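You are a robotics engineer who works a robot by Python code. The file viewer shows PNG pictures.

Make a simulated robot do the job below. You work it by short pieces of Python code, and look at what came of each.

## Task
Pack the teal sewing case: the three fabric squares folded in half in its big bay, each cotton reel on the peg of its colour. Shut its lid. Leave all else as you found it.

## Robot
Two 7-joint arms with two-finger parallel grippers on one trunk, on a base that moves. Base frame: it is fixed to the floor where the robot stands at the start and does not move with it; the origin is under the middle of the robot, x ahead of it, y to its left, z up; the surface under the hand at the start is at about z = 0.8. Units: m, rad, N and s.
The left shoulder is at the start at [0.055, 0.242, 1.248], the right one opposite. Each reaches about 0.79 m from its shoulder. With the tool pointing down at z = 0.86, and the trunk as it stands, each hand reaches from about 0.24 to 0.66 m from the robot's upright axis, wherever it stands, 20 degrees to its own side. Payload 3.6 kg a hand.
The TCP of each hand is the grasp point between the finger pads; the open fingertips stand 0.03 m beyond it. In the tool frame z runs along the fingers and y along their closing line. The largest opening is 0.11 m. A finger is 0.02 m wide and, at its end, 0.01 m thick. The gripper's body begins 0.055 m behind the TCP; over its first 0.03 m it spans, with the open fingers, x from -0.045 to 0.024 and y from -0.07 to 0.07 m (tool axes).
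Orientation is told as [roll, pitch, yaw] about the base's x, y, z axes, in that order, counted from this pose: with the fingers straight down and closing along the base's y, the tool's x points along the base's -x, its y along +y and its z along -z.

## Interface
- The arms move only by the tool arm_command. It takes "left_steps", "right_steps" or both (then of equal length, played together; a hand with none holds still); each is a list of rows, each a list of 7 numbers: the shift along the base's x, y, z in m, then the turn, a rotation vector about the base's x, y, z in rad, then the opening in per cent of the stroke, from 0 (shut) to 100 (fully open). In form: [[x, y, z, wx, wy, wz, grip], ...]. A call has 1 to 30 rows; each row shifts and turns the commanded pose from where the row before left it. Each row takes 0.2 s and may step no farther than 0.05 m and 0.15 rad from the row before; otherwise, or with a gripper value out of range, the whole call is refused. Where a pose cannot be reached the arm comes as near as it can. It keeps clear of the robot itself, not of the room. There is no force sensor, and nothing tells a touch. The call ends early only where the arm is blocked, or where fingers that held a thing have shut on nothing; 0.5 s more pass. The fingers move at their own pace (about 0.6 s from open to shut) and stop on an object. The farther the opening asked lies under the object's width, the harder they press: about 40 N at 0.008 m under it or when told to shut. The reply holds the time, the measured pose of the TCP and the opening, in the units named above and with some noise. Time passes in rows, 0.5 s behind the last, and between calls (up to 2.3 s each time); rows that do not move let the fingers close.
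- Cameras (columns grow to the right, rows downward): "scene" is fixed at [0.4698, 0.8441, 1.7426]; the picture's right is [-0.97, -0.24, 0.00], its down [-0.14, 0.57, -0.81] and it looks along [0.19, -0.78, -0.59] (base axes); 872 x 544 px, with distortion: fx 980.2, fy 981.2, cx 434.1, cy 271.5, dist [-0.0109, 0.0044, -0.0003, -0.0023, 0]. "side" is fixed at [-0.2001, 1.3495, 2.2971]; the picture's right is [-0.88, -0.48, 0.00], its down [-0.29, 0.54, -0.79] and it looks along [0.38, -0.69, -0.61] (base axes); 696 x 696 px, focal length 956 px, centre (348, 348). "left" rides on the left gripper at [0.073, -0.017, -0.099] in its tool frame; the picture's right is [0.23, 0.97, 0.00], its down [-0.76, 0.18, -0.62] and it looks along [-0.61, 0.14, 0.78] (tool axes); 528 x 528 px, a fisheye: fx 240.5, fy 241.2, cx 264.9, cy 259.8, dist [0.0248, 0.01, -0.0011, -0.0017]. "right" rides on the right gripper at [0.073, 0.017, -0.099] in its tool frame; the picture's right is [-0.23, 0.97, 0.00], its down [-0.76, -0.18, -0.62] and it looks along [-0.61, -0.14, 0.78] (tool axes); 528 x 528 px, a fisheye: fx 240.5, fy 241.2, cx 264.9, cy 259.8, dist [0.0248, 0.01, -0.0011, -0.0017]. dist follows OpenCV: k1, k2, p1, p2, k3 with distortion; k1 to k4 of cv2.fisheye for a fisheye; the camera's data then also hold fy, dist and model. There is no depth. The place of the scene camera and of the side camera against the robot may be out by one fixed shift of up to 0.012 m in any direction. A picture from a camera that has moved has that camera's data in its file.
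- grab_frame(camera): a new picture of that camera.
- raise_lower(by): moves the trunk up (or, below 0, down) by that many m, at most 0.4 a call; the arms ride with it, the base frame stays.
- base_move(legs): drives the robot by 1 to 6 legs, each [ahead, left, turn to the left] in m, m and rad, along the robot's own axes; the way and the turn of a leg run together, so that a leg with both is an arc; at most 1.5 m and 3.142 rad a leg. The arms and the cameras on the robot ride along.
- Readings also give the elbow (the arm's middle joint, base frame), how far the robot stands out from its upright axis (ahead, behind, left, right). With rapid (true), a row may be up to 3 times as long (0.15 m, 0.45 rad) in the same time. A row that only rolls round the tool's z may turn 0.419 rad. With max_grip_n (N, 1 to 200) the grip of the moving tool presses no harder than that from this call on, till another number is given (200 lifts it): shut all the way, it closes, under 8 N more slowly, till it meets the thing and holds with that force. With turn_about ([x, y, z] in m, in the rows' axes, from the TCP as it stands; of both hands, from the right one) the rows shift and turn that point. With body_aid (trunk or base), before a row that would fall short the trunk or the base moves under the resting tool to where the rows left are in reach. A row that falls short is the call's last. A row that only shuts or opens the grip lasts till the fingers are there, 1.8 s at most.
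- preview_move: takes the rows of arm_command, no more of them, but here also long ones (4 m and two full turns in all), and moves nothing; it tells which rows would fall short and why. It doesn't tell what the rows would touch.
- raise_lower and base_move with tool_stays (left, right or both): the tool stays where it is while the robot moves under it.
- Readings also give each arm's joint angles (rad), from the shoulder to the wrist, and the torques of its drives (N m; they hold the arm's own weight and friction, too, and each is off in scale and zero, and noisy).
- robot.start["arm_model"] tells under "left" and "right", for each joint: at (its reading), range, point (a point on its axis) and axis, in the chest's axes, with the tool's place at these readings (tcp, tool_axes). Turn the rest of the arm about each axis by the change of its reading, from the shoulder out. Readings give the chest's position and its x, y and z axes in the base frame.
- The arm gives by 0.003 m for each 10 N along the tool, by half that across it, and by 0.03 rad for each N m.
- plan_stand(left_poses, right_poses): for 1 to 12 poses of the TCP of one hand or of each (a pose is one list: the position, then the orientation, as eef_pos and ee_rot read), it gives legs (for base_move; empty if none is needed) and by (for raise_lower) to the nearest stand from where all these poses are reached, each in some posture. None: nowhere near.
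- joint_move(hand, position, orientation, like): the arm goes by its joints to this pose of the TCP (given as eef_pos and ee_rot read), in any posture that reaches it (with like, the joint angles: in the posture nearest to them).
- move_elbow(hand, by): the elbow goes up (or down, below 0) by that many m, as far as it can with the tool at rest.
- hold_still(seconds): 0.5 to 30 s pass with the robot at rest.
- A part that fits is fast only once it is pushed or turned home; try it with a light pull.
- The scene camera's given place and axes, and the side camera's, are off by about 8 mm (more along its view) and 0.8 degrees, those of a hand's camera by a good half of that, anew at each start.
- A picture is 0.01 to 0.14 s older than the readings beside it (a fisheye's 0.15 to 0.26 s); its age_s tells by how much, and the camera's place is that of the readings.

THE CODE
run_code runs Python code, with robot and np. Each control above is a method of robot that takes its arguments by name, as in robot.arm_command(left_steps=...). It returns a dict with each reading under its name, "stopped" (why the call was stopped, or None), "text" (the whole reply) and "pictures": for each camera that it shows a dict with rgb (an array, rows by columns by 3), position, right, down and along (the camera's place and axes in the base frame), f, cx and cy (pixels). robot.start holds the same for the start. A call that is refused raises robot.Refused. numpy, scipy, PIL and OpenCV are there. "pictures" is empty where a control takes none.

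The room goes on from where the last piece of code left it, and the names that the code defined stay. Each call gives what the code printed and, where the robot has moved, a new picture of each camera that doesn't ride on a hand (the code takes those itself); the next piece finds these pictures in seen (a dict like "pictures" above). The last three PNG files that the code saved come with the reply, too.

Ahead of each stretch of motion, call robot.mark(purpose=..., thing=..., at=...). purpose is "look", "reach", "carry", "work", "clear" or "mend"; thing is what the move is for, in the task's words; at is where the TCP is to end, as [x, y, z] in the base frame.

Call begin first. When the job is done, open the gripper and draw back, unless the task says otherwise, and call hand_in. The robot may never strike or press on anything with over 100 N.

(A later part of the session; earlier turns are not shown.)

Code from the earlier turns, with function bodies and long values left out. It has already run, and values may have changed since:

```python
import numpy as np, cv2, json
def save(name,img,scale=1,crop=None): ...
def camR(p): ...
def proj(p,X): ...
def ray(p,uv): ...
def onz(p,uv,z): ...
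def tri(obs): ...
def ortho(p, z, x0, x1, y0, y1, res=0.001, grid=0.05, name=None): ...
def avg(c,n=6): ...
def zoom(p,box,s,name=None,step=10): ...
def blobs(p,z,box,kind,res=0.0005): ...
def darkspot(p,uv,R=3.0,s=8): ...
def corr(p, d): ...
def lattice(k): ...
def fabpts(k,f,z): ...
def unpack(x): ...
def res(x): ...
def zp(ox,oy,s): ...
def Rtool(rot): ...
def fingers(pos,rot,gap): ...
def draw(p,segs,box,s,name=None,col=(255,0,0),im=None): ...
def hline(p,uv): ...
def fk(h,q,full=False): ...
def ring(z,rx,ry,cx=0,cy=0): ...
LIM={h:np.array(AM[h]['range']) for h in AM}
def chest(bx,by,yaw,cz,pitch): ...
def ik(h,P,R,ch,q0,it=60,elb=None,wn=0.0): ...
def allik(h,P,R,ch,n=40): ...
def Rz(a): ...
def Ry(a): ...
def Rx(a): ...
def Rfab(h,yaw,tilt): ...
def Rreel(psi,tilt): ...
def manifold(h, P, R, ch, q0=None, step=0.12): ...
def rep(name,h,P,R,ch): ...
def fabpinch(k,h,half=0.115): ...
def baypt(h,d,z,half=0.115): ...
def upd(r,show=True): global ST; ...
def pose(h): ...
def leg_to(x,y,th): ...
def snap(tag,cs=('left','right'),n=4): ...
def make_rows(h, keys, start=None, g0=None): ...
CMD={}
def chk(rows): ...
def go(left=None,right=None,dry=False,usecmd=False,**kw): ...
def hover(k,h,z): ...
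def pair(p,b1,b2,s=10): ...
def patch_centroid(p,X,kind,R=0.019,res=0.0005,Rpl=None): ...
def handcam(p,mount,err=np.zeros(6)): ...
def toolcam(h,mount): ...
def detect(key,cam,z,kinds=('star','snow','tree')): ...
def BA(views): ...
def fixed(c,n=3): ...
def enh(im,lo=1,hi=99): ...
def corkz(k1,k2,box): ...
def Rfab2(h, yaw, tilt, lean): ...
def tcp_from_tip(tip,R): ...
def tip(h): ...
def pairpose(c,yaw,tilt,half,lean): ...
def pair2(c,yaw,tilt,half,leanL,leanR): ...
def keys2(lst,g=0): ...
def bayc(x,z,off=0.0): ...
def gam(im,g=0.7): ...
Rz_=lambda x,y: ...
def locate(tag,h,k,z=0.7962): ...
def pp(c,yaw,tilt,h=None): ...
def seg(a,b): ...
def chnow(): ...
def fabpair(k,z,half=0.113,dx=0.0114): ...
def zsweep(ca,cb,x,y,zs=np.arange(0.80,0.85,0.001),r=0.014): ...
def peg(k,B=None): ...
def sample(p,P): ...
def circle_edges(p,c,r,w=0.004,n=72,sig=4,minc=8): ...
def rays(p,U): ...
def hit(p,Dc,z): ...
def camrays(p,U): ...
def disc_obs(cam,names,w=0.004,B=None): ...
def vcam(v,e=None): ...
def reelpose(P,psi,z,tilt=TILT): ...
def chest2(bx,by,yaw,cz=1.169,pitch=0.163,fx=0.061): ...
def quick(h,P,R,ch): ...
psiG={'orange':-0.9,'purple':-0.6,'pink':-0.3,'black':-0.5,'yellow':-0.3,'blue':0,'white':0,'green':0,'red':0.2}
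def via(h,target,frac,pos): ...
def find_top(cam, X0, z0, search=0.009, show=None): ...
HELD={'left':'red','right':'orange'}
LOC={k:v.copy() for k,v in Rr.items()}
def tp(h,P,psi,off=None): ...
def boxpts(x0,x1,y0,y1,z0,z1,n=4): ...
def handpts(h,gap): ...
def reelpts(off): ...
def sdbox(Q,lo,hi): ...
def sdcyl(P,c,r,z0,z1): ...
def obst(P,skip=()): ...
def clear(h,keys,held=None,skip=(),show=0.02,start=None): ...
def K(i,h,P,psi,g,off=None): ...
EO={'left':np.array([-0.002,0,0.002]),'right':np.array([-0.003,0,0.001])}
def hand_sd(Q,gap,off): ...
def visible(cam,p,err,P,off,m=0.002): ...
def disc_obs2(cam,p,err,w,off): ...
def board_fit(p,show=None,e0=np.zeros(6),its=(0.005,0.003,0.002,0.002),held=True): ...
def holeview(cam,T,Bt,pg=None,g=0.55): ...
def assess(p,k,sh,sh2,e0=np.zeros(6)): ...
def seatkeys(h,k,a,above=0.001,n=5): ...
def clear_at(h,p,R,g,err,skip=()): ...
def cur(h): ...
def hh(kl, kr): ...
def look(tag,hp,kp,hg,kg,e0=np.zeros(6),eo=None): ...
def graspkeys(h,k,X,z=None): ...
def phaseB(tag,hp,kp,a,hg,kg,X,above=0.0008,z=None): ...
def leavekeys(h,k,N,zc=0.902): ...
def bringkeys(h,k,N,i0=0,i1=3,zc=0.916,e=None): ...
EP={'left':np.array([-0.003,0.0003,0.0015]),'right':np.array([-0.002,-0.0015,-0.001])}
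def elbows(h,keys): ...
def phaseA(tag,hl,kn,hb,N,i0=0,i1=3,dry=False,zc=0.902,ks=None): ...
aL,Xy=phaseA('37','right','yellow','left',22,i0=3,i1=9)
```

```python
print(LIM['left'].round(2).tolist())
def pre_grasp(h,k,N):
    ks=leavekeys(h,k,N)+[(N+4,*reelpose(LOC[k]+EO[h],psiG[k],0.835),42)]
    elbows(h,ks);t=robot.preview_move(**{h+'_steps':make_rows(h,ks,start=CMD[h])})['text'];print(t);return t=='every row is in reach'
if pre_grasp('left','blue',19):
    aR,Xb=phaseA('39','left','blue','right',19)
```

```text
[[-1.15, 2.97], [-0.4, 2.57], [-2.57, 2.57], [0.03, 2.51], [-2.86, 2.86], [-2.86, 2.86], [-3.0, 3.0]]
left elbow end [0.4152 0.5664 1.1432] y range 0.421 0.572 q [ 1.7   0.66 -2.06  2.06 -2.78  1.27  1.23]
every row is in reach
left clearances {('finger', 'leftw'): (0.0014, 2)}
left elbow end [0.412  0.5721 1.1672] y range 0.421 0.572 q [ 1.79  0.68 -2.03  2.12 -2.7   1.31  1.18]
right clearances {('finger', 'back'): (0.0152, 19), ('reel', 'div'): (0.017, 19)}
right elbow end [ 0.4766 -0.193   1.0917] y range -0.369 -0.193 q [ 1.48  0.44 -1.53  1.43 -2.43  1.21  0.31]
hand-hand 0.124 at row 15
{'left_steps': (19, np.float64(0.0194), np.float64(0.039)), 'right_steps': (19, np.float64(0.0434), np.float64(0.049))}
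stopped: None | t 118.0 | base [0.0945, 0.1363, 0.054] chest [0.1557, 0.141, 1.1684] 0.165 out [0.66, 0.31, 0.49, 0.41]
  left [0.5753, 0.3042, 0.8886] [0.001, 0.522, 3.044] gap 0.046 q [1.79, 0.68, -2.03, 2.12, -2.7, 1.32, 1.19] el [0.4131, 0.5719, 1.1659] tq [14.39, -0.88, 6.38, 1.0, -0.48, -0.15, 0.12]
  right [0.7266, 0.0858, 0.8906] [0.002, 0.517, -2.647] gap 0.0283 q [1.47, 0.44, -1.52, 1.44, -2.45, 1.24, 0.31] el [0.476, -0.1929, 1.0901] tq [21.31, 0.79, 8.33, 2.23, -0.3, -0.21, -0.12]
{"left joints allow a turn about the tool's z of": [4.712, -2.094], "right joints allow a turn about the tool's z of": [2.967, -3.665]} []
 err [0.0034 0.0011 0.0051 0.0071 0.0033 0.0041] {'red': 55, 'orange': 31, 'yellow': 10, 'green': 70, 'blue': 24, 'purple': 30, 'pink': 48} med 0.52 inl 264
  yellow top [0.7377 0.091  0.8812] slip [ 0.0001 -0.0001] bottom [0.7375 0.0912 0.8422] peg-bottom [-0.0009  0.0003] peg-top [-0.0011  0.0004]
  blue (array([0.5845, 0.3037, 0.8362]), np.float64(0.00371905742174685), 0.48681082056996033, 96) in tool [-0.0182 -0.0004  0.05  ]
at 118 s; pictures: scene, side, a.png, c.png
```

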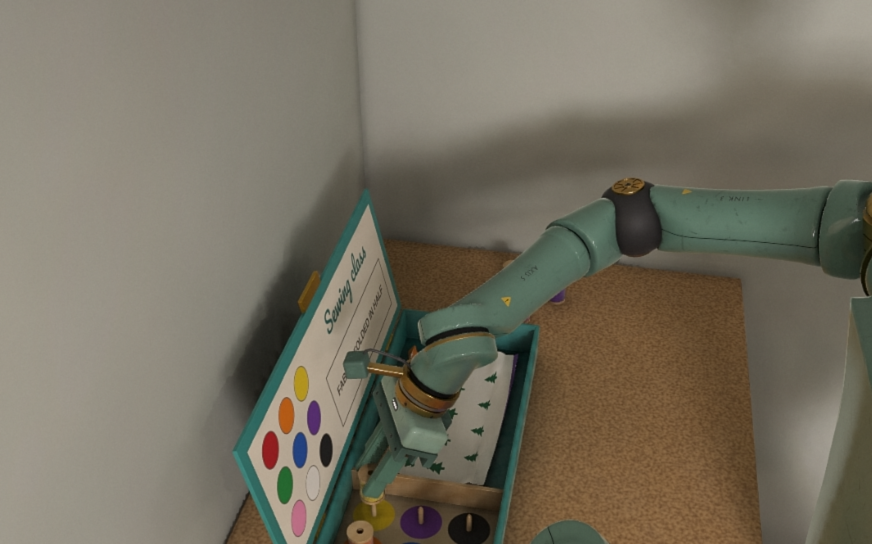

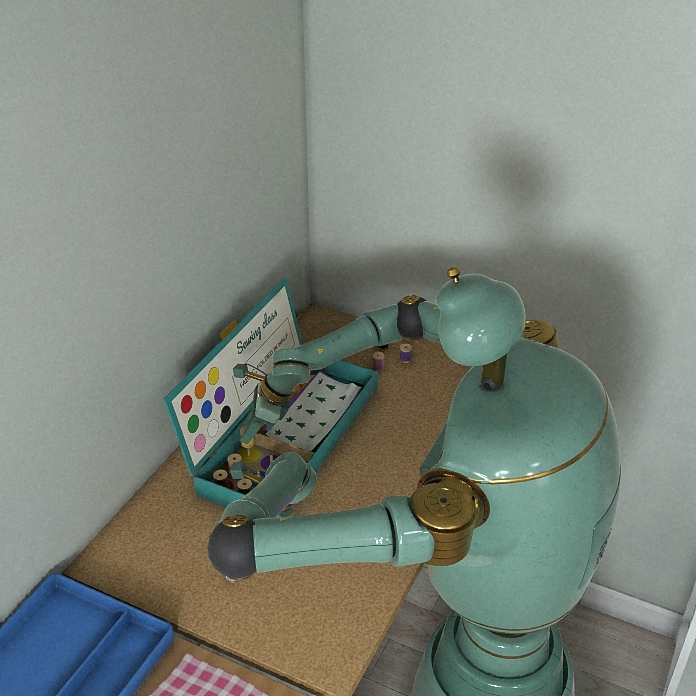

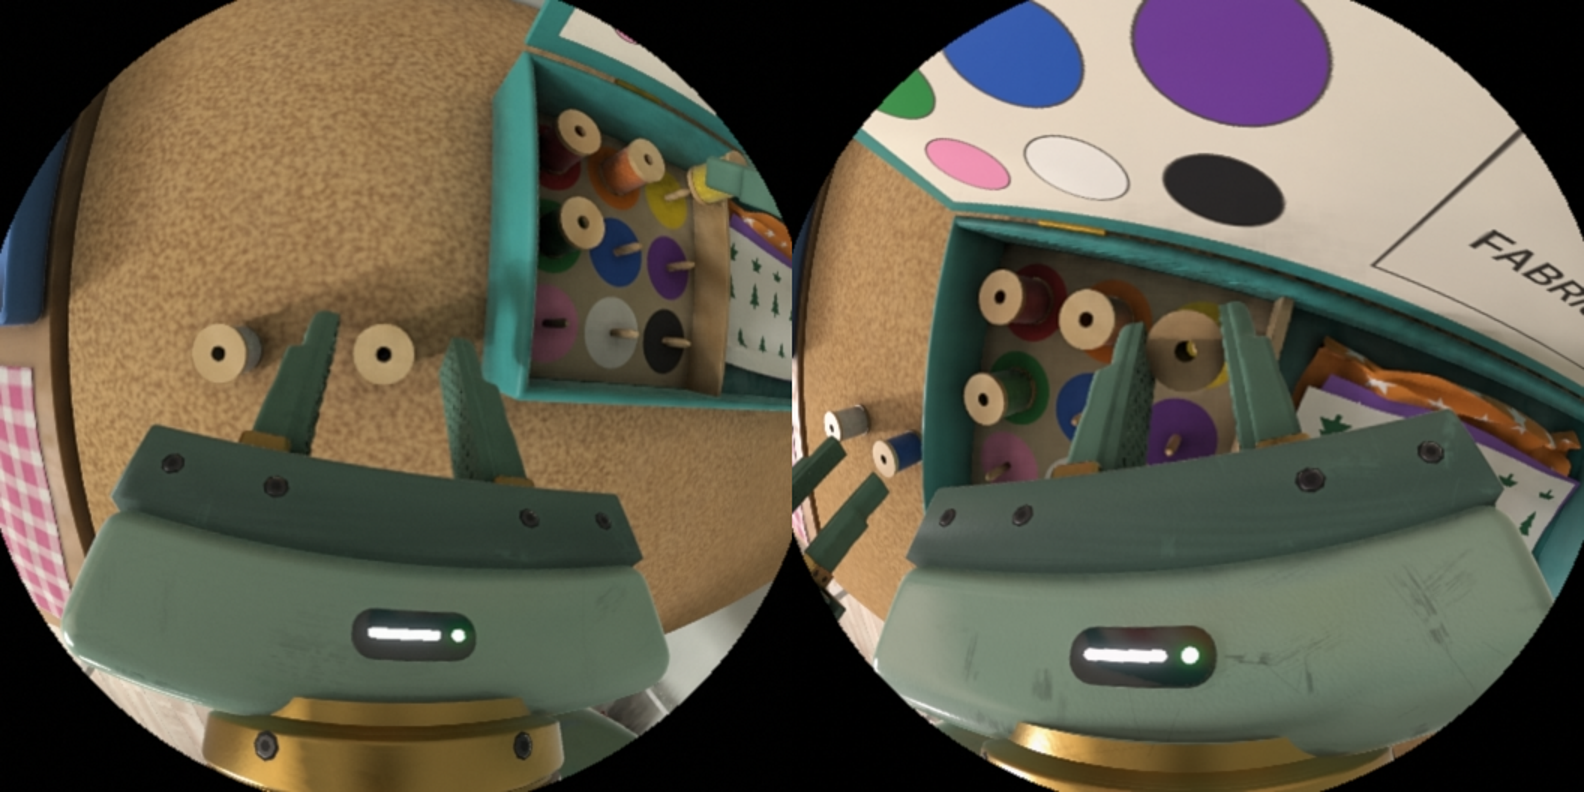

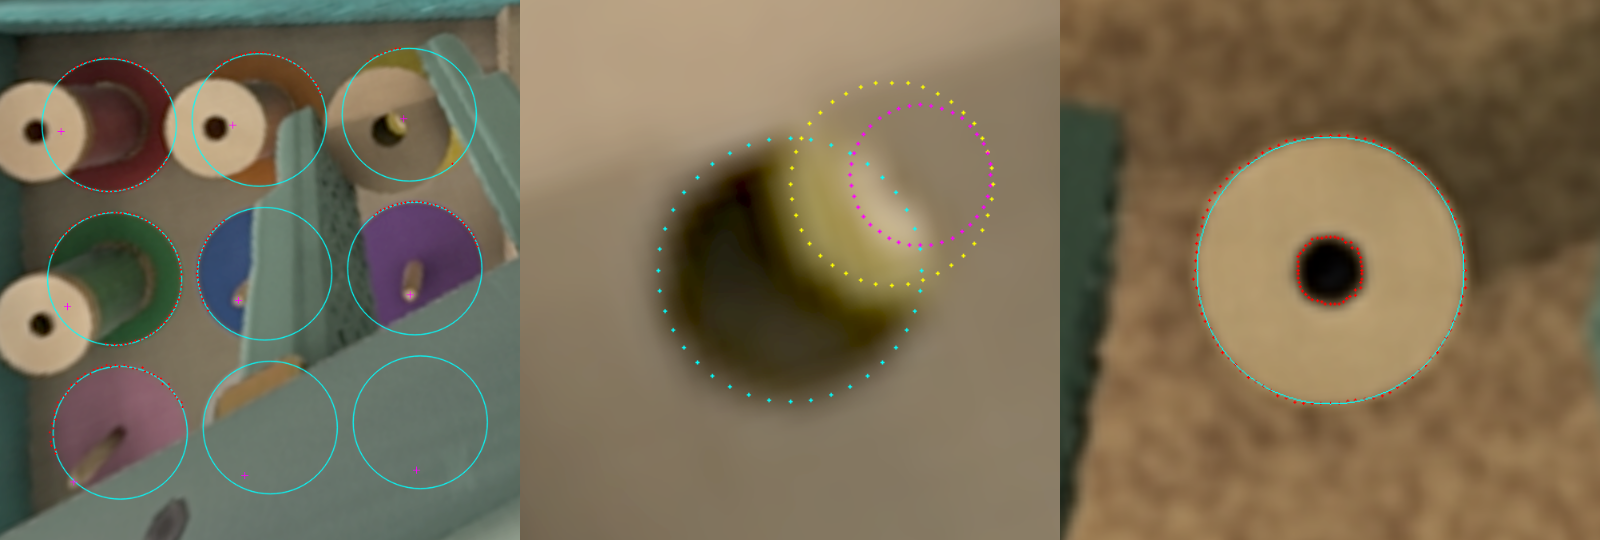

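```python
bR=phaseB('40','right','yellow',aR,'left','blue',Xb,above=0.0032,z=0.8345)
```

```text
{('finger', 'back'): 0.0094, ('finger', 'div'): 0.0063, ('finger', 'orange'): 0.0104}
left clearances {}
{'left_steps': (7, np.float64(0.0129), np.float64(0.0)), 'right_steps': (7, np.float64(0.0099), np.float64(0.0))}
stopped: None | t 120.3 | base [0.0945, 0.1363, 0.054] chest [0.1554, 0.141, 1.1684] 0.164 out [0.66, 0.31, 0.48, 0.41]
  left [0.5752, 0.3036, 0.8505] [0.003, 0.52, 3.046] gap 0.0288 q [1.69, 0.66, -2.04, 2.06, -2.79, 1.28, 1.23] el [0.415, 0.5661, 1.1401] tq [14.46, -0.38, 6.05, 1.41, -0.47, -0.22, 0.05]
  right [0.7258, 0.0859, 0.8545] [0.003, 0.517, -2.646] gap 0.0283 q [1.4, 0.42, -1.52, 1.39, -2.48, 1.17, 0.33] el [0.4721, -0.1871, 1.07] tq [18.63, 0.9, 7.14, 2.35, -0.08, -0.12, -0.16]
{"left joints allow a turn about the tool's z of": [4.712, -1.92], "right joints allow a turn about the tool's z of": [2.967, -3.84]} []
 err [0.0025 0.0022 0.001  0.0104 0.0006 0.0035] {'red': 48, 'orange': 37, 'yellow': 30, 'green': 69, 'blue': 42, 'purple': 19, 'pink': 36} med 0.31 inl 283
  yellow top [0.736  0.0922 0.841 ] slip [-0. -0.] bottom [0.7359 0.0925 0.802 ] peg-bottom [ 0.0007 -0.0011] peg-top [ 0.0006 -0.0008]
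  blue (array([0.5846, 0.3026, 0.837 ]), np.float64(0.00385264029072042), 0.46396018516130844, 67) in tool [0.0015 0.     0.0164]
at 120 s; pictures: scene, side, a.png, c.png
```

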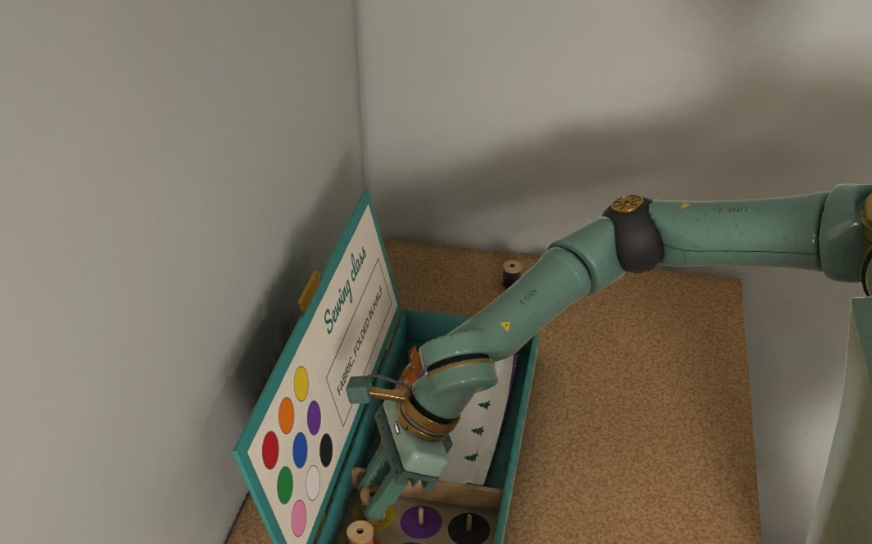

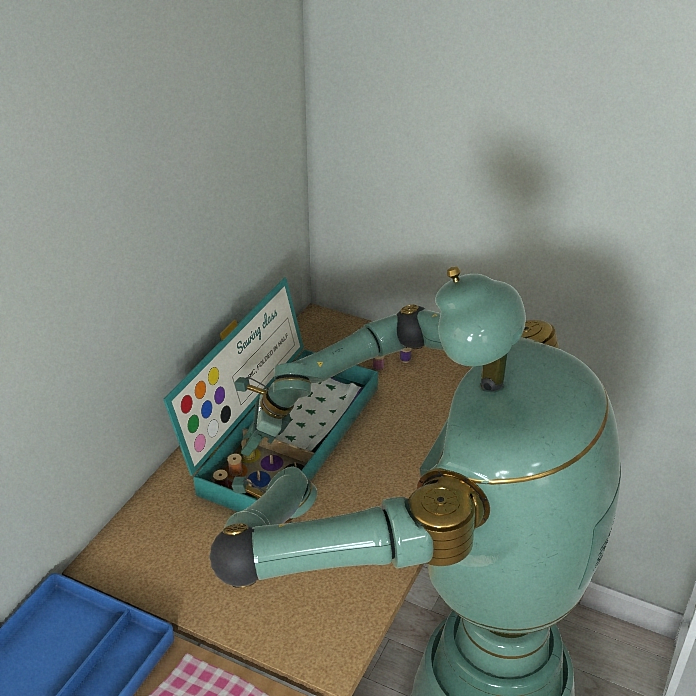

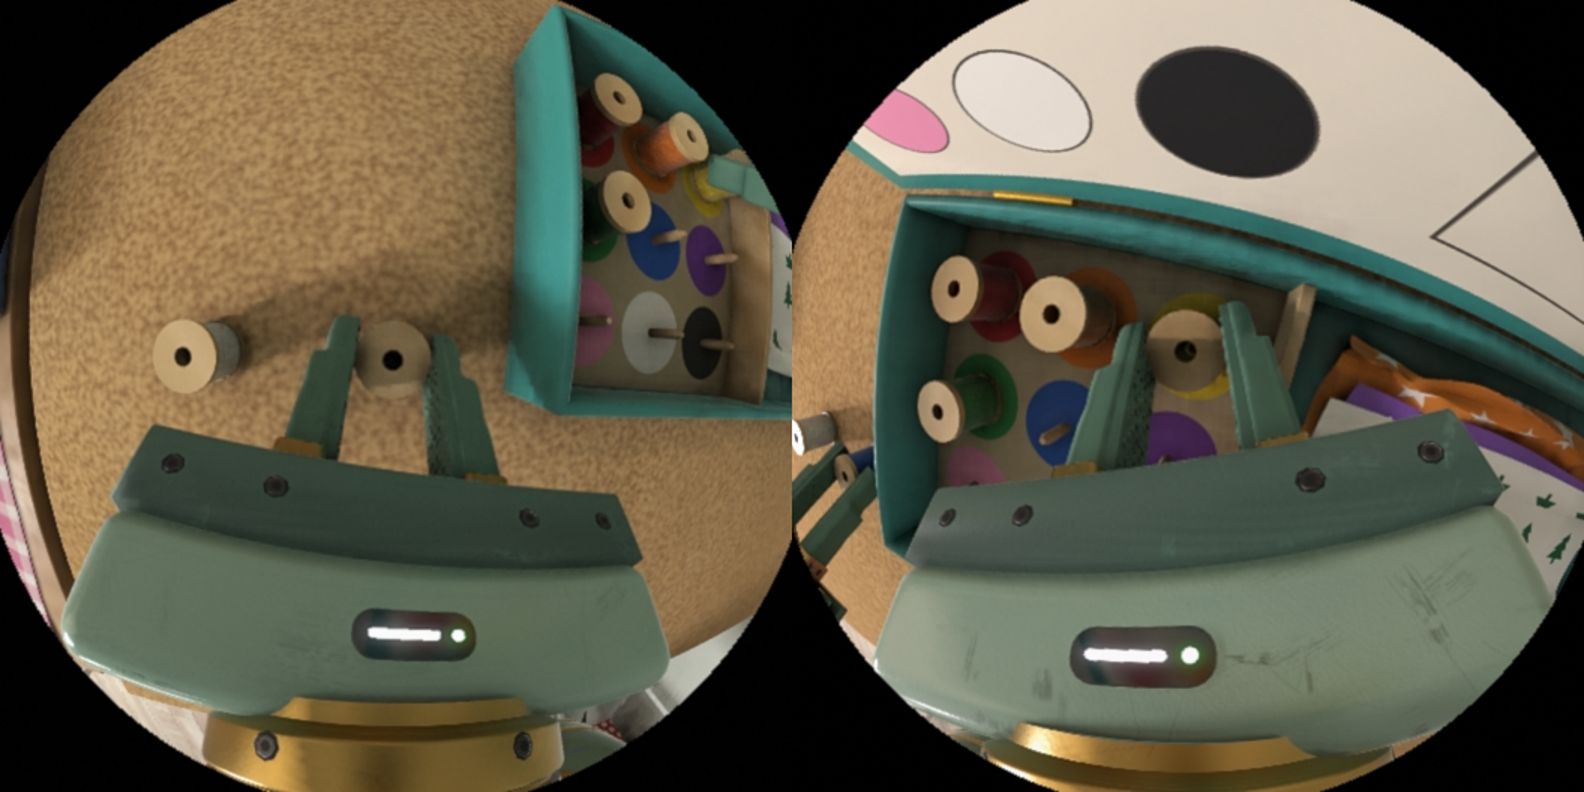

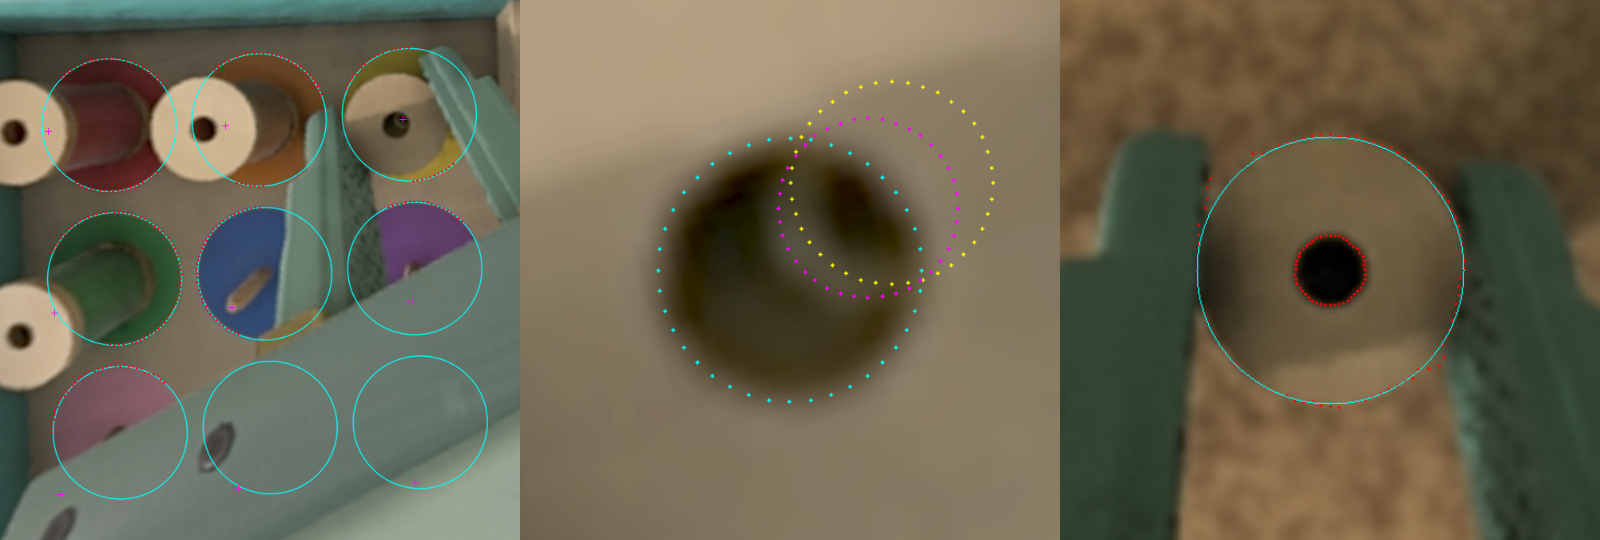

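```python
LOC['yellow']=peg('yellow')+[0,0,0.039]
EP['right']=np.array([-0.0025,-0.002,-0.001])
pre_grasp('right','purple',22)
phaseA('41','right','purple','left',22,i0=2,i1=7,dry=True)
```

```text
right elbow end [ 0.2317 -0.4092  1.1502] y range -0.411 -0.187 q [ 1.27  1.56 -1.59  1.81 -2.44  0.89  0.81]
every row is in reach
right clearances {('finger', 'div'): (0.0049, 2), ('finger', 'orange'): (0.0113, 3), ('finger', 'back'): (0.0129, 4), ('body', 'lid'): (0.0191, 1), ('finger', 'lid'): (0.0194, 4)}
right elbow end [ 0.2193 -0.411   1.1592] y range -0.411 -0.187 q [ 1.32  1.61 -1.54  1.87 -2.39  1.    0.7 ]
left clearances {}
left elbow end [0.4727 0.4227 1.1489] y range 0.423 0.57 q [ 1.71  0.16 -1.89  1.52 -2.46  1.25  0.98]
hand-hand 0.139 at row 4
{'left_steps': (22, np.float64(0.0173), np.float64(0.009)), 'right_steps': (22, np.float64(0.047), np.float64(0.068))}
PREVIEW: every row is in reach
at 120 s; pictures: scene, side
```

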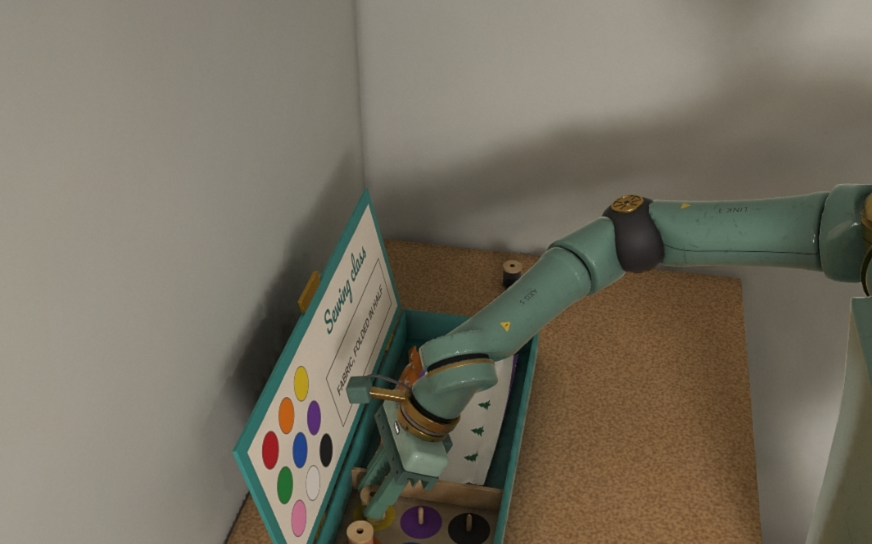

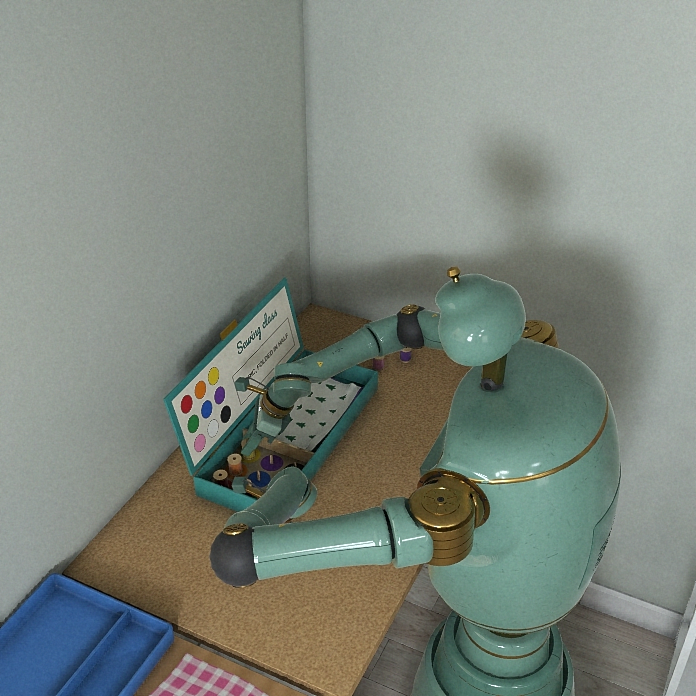

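```python
aL,Xp=phaseA('41','right','purple','left',22,i0=2,i1=7)
```

```text
right clearances {('finger', 'div'): (0.0049, 2), ('finger', 'orange'): (0.0113, 3), ('finger', 'back'): (0.0129, 4), ('body', 'lid'): (0.0191, 1), ('finger', 'lid'): (0.0194, 4)}
right elbow end [ 0.2193 -0.411   1.1592] y range -0.411 -0.187 q [ 1.32  1.61 -1.54  1.87 -2.39  1.    0.7 ]
left clearances {}
left elbow end [0.4727 0.4227 1.1489] y range 0.423 0.57 q [ 1.71  0.16 -1.89  1.52 -2.46  1.25  0.98]
hand-hand 0.139 at row 4
{'left_steps': (22, np.float64(0.0173), np.float64(0.009)), 'right_steps': (22, np.float64(0.047), np.float64(0.068))}
stopped: None | t 126.4 | base [0.0945, 0.1363, 0.054] chest [0.1551, 0.1404, 1.1697] 0.163 out [0.6, 0.31, 0.33, 0.62]
  left [0.6638, 0.1469, 0.8914] [0.0, 0.518, 2.942] gap 0.0288 q [1.71, 0.16, -1.89, 1.52, -2.46, 1.25, 0.99] el [0.472, 0.4219, 1.15] tq [17.97, -0.23, 6.88, -0.24, -0.49, -0.32, 0.1]
  right [0.5692, -0.3893, 0.8883] [-0.003, 0.518, 2.736] gap 0.0462 q [1.25, 1.61, -1.47, 1.86, -2.39, 0.99, 0.71] el [0.2201, -0.4109, 1.1611] tq [8.83, 4.4, 8.18, 1.57, -0.34, -0.15, -0.15]
{"left joints allow a turn about the tool's z of": [4.363, -2.269], "right joints allow a turn about the tool's z of": [2.269, -3.665]} []
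 err [ 0.0035 -0.0006 -0.0014  0.0109  0.0101  0.0009] {'red': 64, 'orange': 66, 'yellow': 67, 'green': 31, 'blue': 19, 'purple': 56, 'pink': 12, 'white': 27, 'black': 12} med 0.46 inl 355
  blue top [0.6763 0.1446 0.8764] slip [-0. -0.] bottom [0.6759 0.145  0.8374] peg-bottom [0.0002 0.0007] peg-top [-0.0002  0.0011]
  purple (array([ 0.5783, -0.3923,  0.8366]), np.float64(0.003718308308921673), 0.3405165085023504, 96) in tool [-0.0173 -0.0007  0.0497]
at 126 s; pictures: scene, side, a.png, c.png
```

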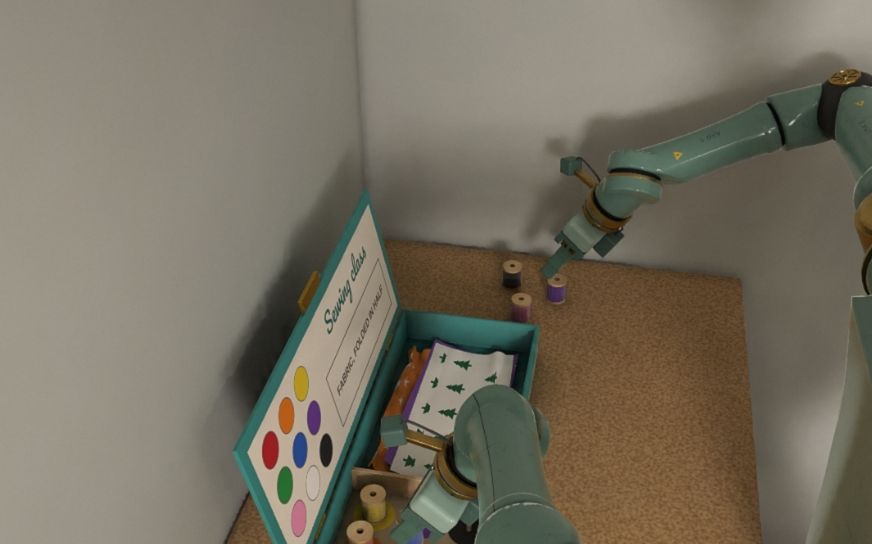

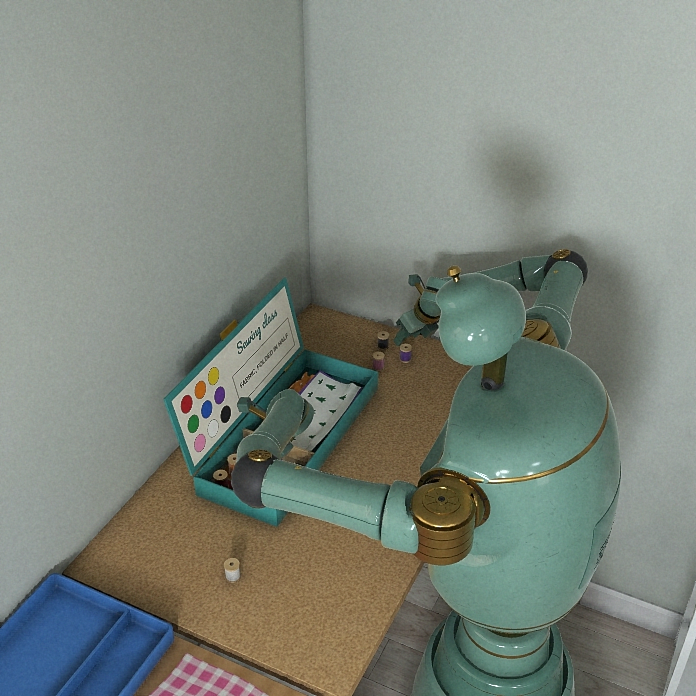

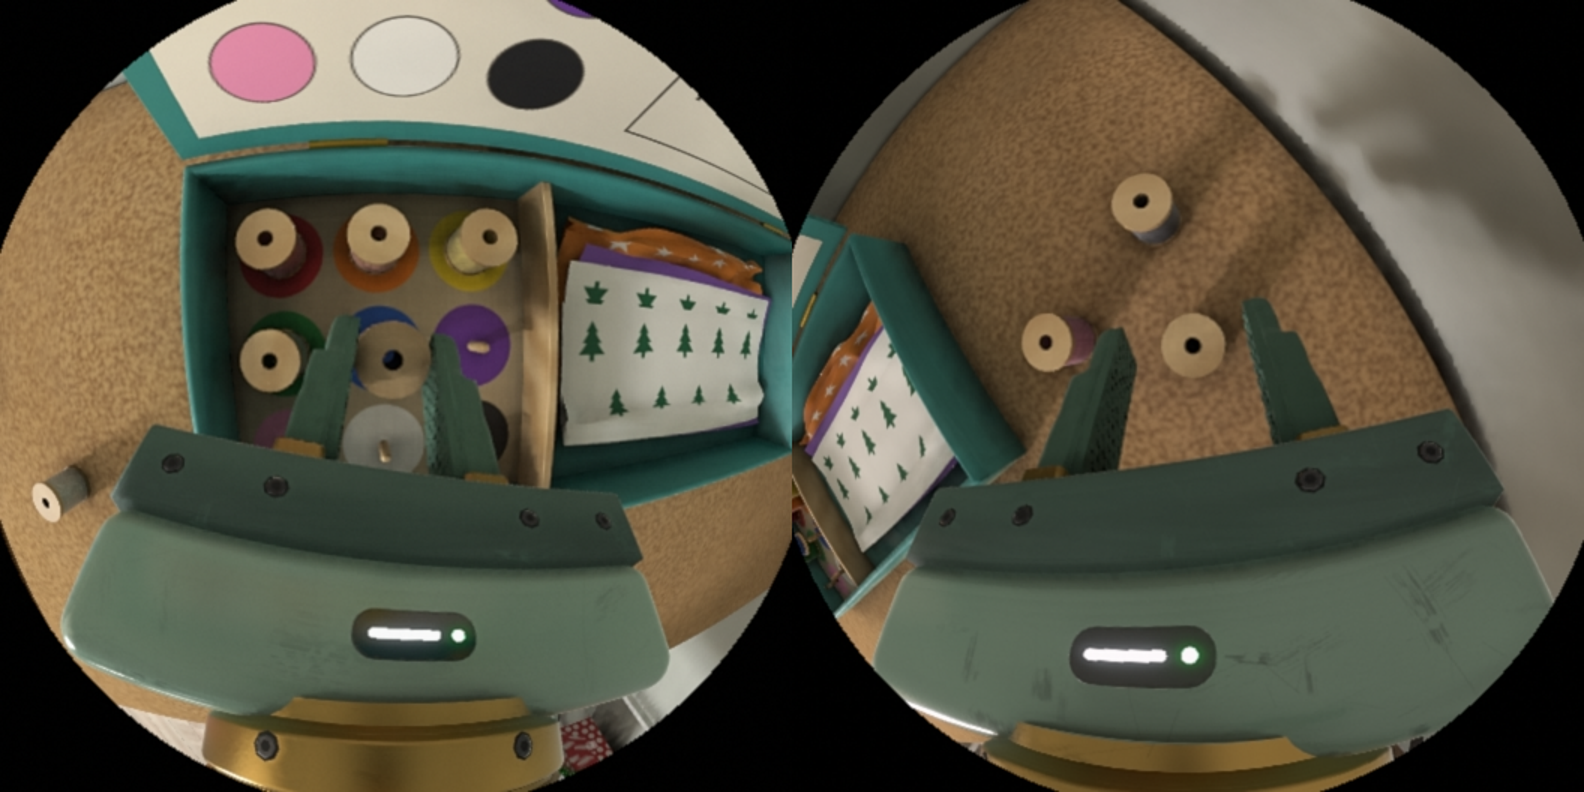

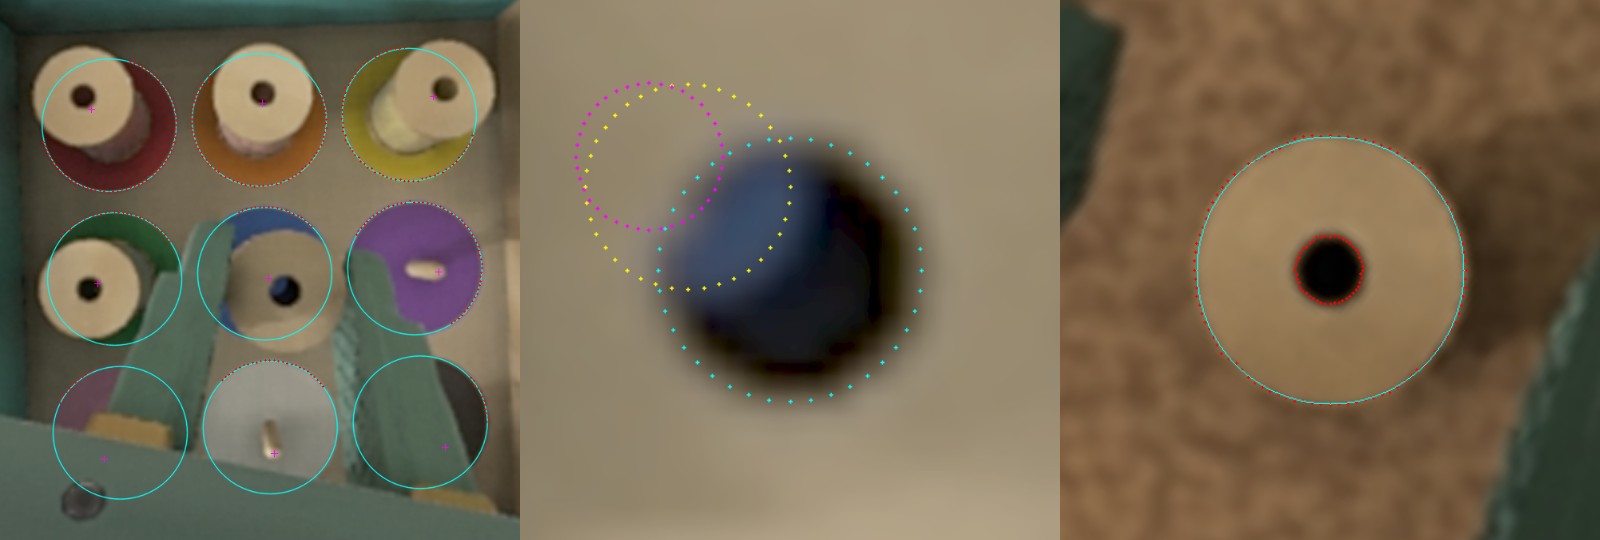

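```python
bL=phaseB('42','left','blue',aL,'right','purple',Xp,above=0.001,z=0.834)
```

```text
{('finger', 'green'): 0.0103}
right clearances {}
{'left_steps': (7, np.float64(0.009), np.float64(0.0)), 'right_steps': (7, np.float64(0.0126), np.float64(0.0))}
stopped: None | t 129.1 | base [0.0945, 0.1363, 0.054] chest [0.155, 0.1407, 1.1698] 0.163 out [0.6, 0.31, 0.33, 0.61]
  left [0.664, 0.1478, 0.8576] [0.0, 0.518, 2.942] gap 0.0288 q [1.64, 0.15, -1.91, 1.47, -2.5, 1.2, 1.01] el [0.4711, 0.4169, 1.127] tq [17.59, -0.42, 6.64, 0.22, -0.53, -0.33, 0.07]
  right [0.5699, -0.3889, 0.8508] [0.005, 0.522, 2.74] gap 0.0279 q [1.18, 1.55, -1.51, 1.81, -2.45, 0.9, 0.82] el [0.2331, -0.4089, 1.15] tq [7.69, 5.96, 6.96, 0.95, -0.33, -0.03, -0.14]
{"left joints allow a turn about the tool's z of": [4.538, -2.269], "right joints allow a turn about the tool's z of": [2.094, -3.665]} []
 err [ 0.0035 -0.0007 -0.0017  0.0098  0.009   0.0005] {'red': 65, 'orange': 63, 'yellow': 66, 'green': 32, 'blue': 33, 'purple': 63, 'pink': 6, 'white': 24, 'black': 29} med 0.28 inl 386
  blue top [0.6765 0.1453 0.8423] slip [-0.0001 -0.    ] bottom [0.676  0.1457 0.8034] peg-bottom [ 0.0001 -0.    ] peg-top [-0.0003  0.0004]
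  purple (array([ 0.5783, -0.3927,  0.8352]), np.float64(0.003921138609559567), 0.570973025963554, 64) in tool [0.0002 0.0001 0.0181]
at 129 s; pictures: scene, side, a.png, c.png
```

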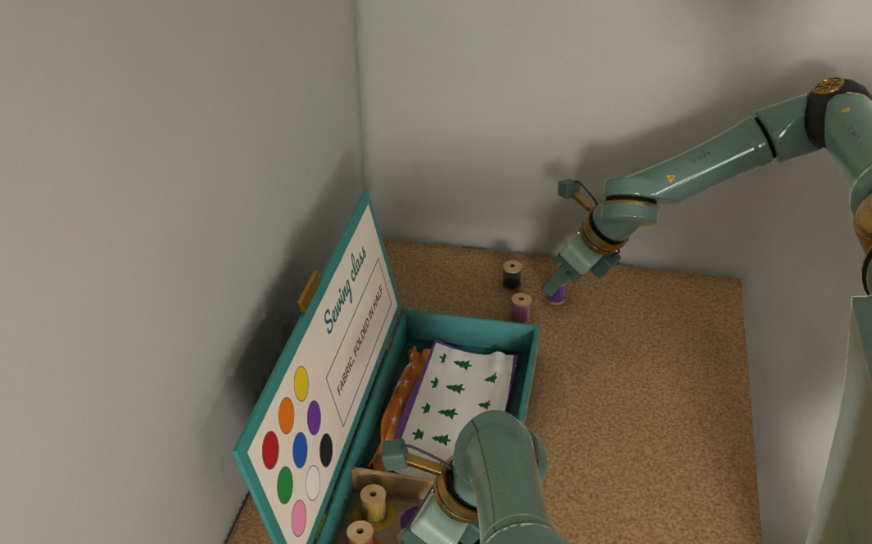

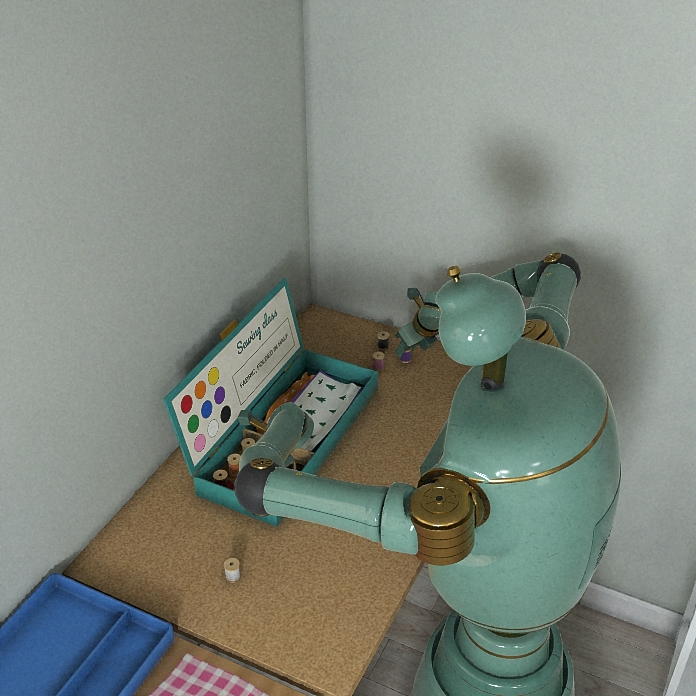

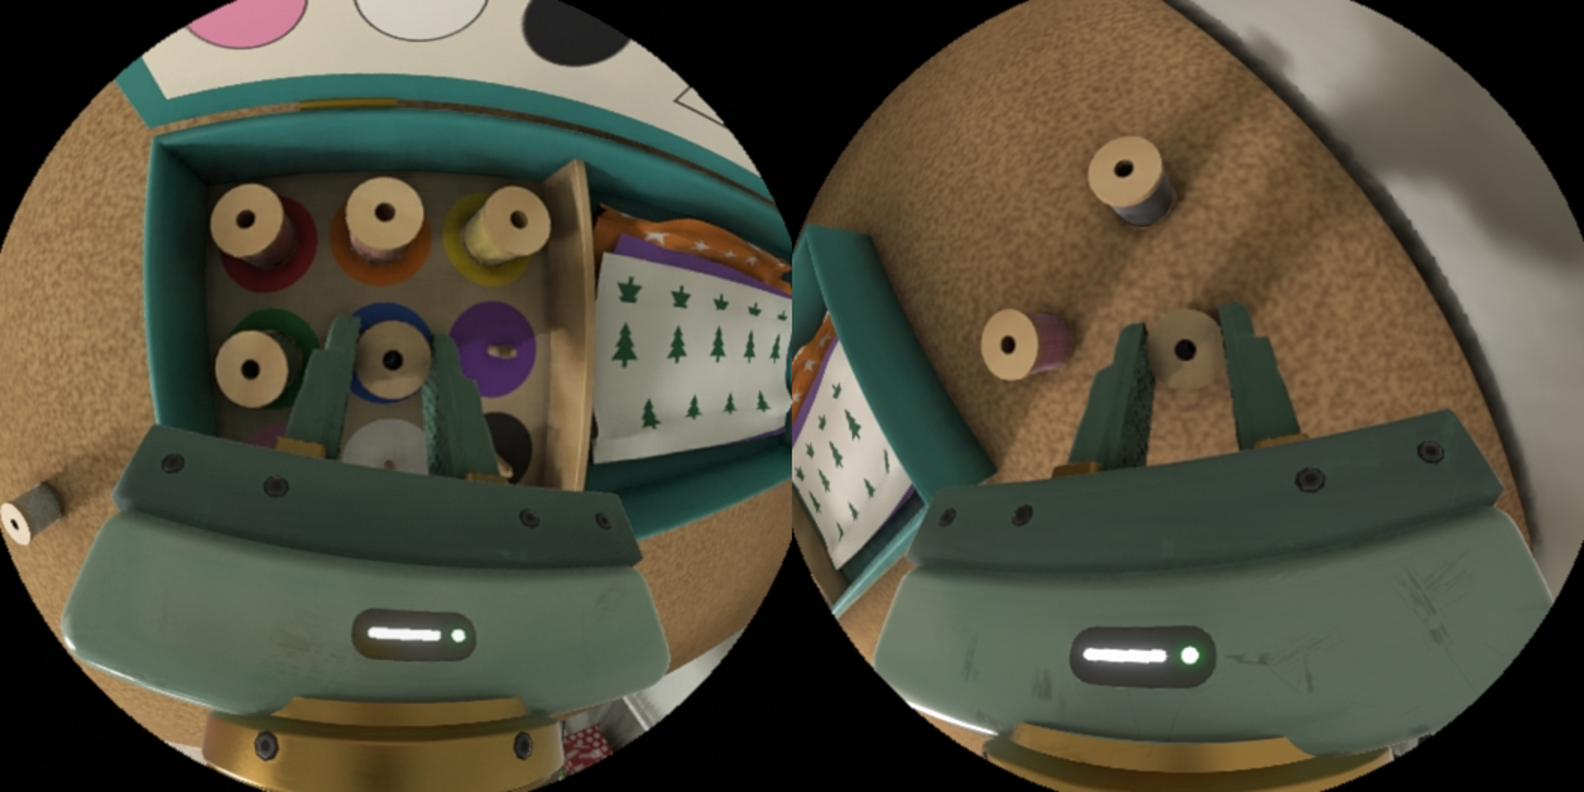

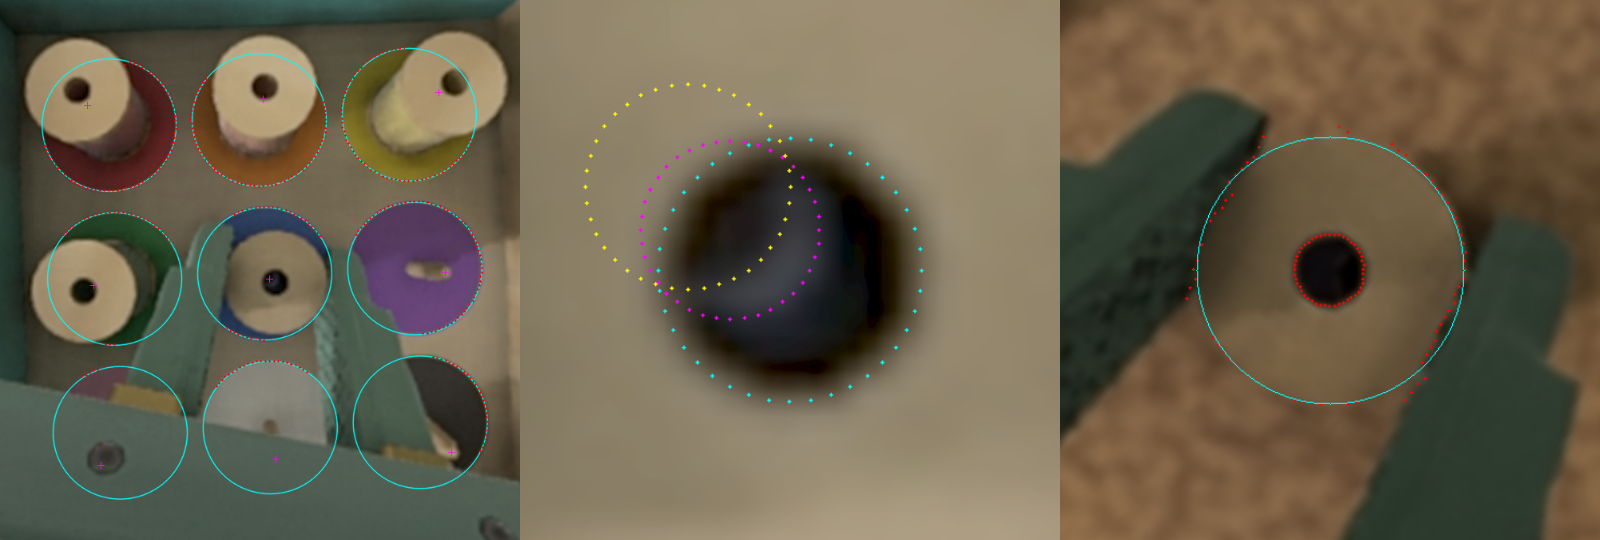

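```python
LOC['blue']=peg('blue')+[0,0,0.039]
EP['left']=np.array([-0.0033,0.0008,0.0015])
for ps in(0.0,-0.2,-0.35):
    psiG['white']=ps;print(ps);pre_grasp('left','white',21)
psiG['white']=-0.2
phaseA('43','left','white','right',21,dry=True)
```

```text
0.0
left elbow end [0.3634 0.6221 1.1472] y range 0.418 0.628 q [ 1.71  0.9  -2.08  2.11 -2.79  1.2   1.18]
every row is in reach
-0.2
left elbow end [0.3484 0.634  1.1468] y range 0.418 0.64 q [ 1.7   0.96 -2.07  2.1  -2.7   1.04  0.98]
every row is in reach
-0.35
left elbow end [0.3394 0.6405 1.1475] y range 0.418 0.646 q [ 1.71  1.   -2.07  2.08 -2.6   0.93  0.79]
every row is in reach
left clearances {('finger', 'green'): (0.012, 2)}
left elbow end [0.3415 0.6398 1.1665] y range 0.418 0.64 q [ 1.8   0.99 -2.06  2.16 -2.61  1.1   0.91]
right clearances {('reel', 'div'): (0.0165, 21)}
right elbow end [ 0.4588 -0.2226  1.0724] y range -0.412 -0.223 q [ 1.38  0.54 -1.46  1.72 -2.63  1.38  0.41]
hand-hand 0.181 at row 16
{'left_steps': (21, np.float64(0.0219), np.float64(0.0)), 'right_steps': (21, np.float64(0.0413), np.float64(0.063))}
PREVIEW: every row is in reach
at 129 s; pictures: scene, side
```

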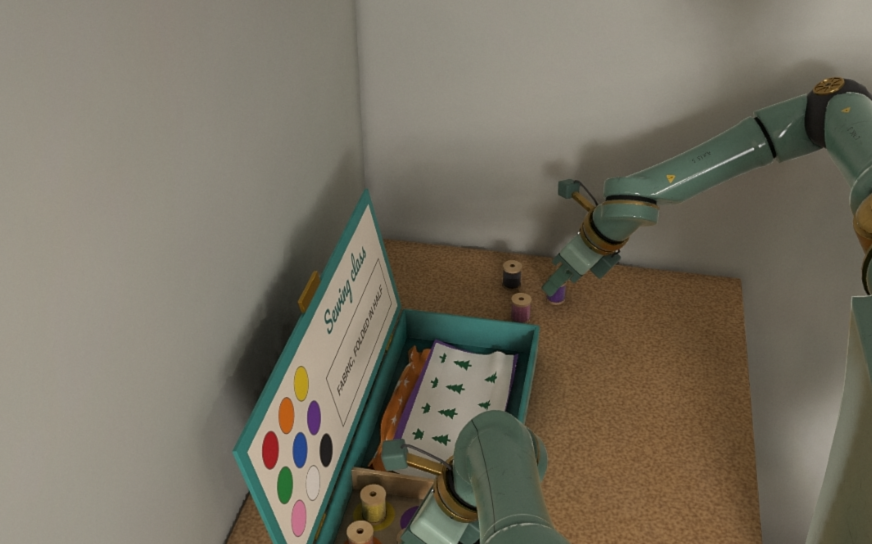

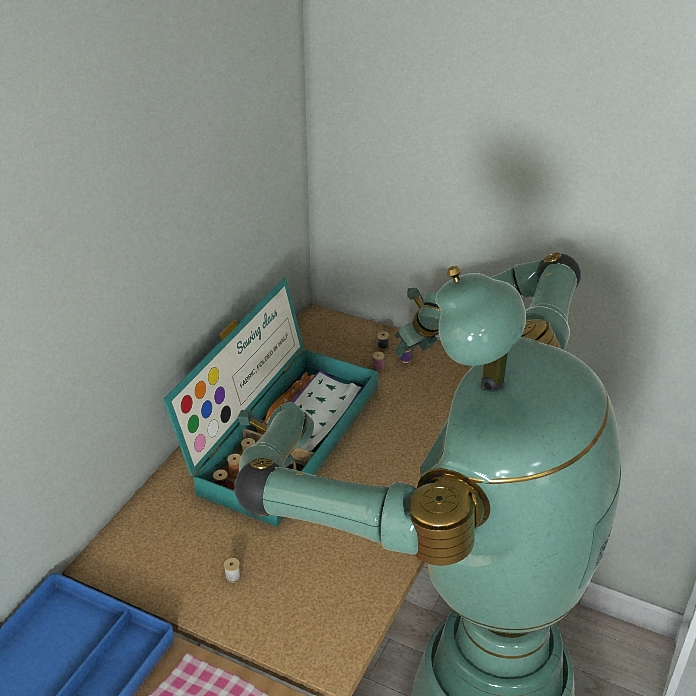

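```python
aR,Xw=phaseA('43','left','white','right',19)
```

```text
left clearances {('finger', 'green'): (0.012, 2)}
left elbow end [0.3415 0.6398 1.1665] y range 0.418 0.64 q [ 1.8   0.99 -2.06  2.16 -2.61  1.1   0.91]
right clearances {('reel', 'div'): (0.0165, 19)}
right elbow end [ 0.4588 -0.2226  1.0721] y range -0.412 -0.223 q [ 1.38  0.54 -1.45  1.72 -2.63  1.38  0.41]
hand-hand 0.181 at row 15
{'left_steps': (19, np.float64(0.027), np.float64(0.0)), 'right_steps': (19, np.float64(0.0495), np.float64(0.073))}
stopped: None | t 133.3 | base [0.0945, 0.1363, 0.054] chest [0.1552, 0.1409, 1.1695] 0.164 out [0.6, 0.31, 0.56, 0.44]
  left [0.5692, 0.3908, 0.8885] [0.002, 0.525, 2.941] gap 0.0458 q [1.8, 1.0, -2.06, 2.16, -2.62, 1.1, 0.92] el [0.3411, 0.6399, 1.1661] tq [12.15, -0.35, 6.34, 0.81, -0.52, -0.29, 0.13]
  right [0.6685, 0.0827, 0.8913] [0.0, 0.517, -2.644] gap 0.0279 q [1.38, 0.54, -1.45, 1.72, -2.63, 1.38, 0.4] el [0.459, -0.222, 1.0709] tq [18.59, 0.75, 8.16, 3.11, -0.43, -0.21, -0.13]
{"left joints allow a turn about the tool's z of": [4.189, -2.618], "right joints allow a turn about the tool's z of": [2.793, -4.189]} []
 err [ 0.0017  0.0008  0.0055  0.009  -0.0007 -0.0033] {'red': 56, 'orange': 67, 'yellow': 64, 'green': 55, 'blue': 32, 'purple': 9, 'pink': 84, 'white': 25, 'black': 31} med 0.48 inl 421
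  purple top [0.6783 0.0879 0.8812] slip [ 0.     -0.0001] bottom [0.6782 0.0882 0.8422] peg-bottom [-0.0001  0.0012] peg-top [-0.0002  0.0015]
  white (array([0.5787, 0.389 , 0.836 ]), np.float64(0.0037285343552604855), 0.4037747003033417, 94) in tool [-0.0179 -0.0003  0.0503]
at 133 s; pictures: scene, side, a.png, c.png
```

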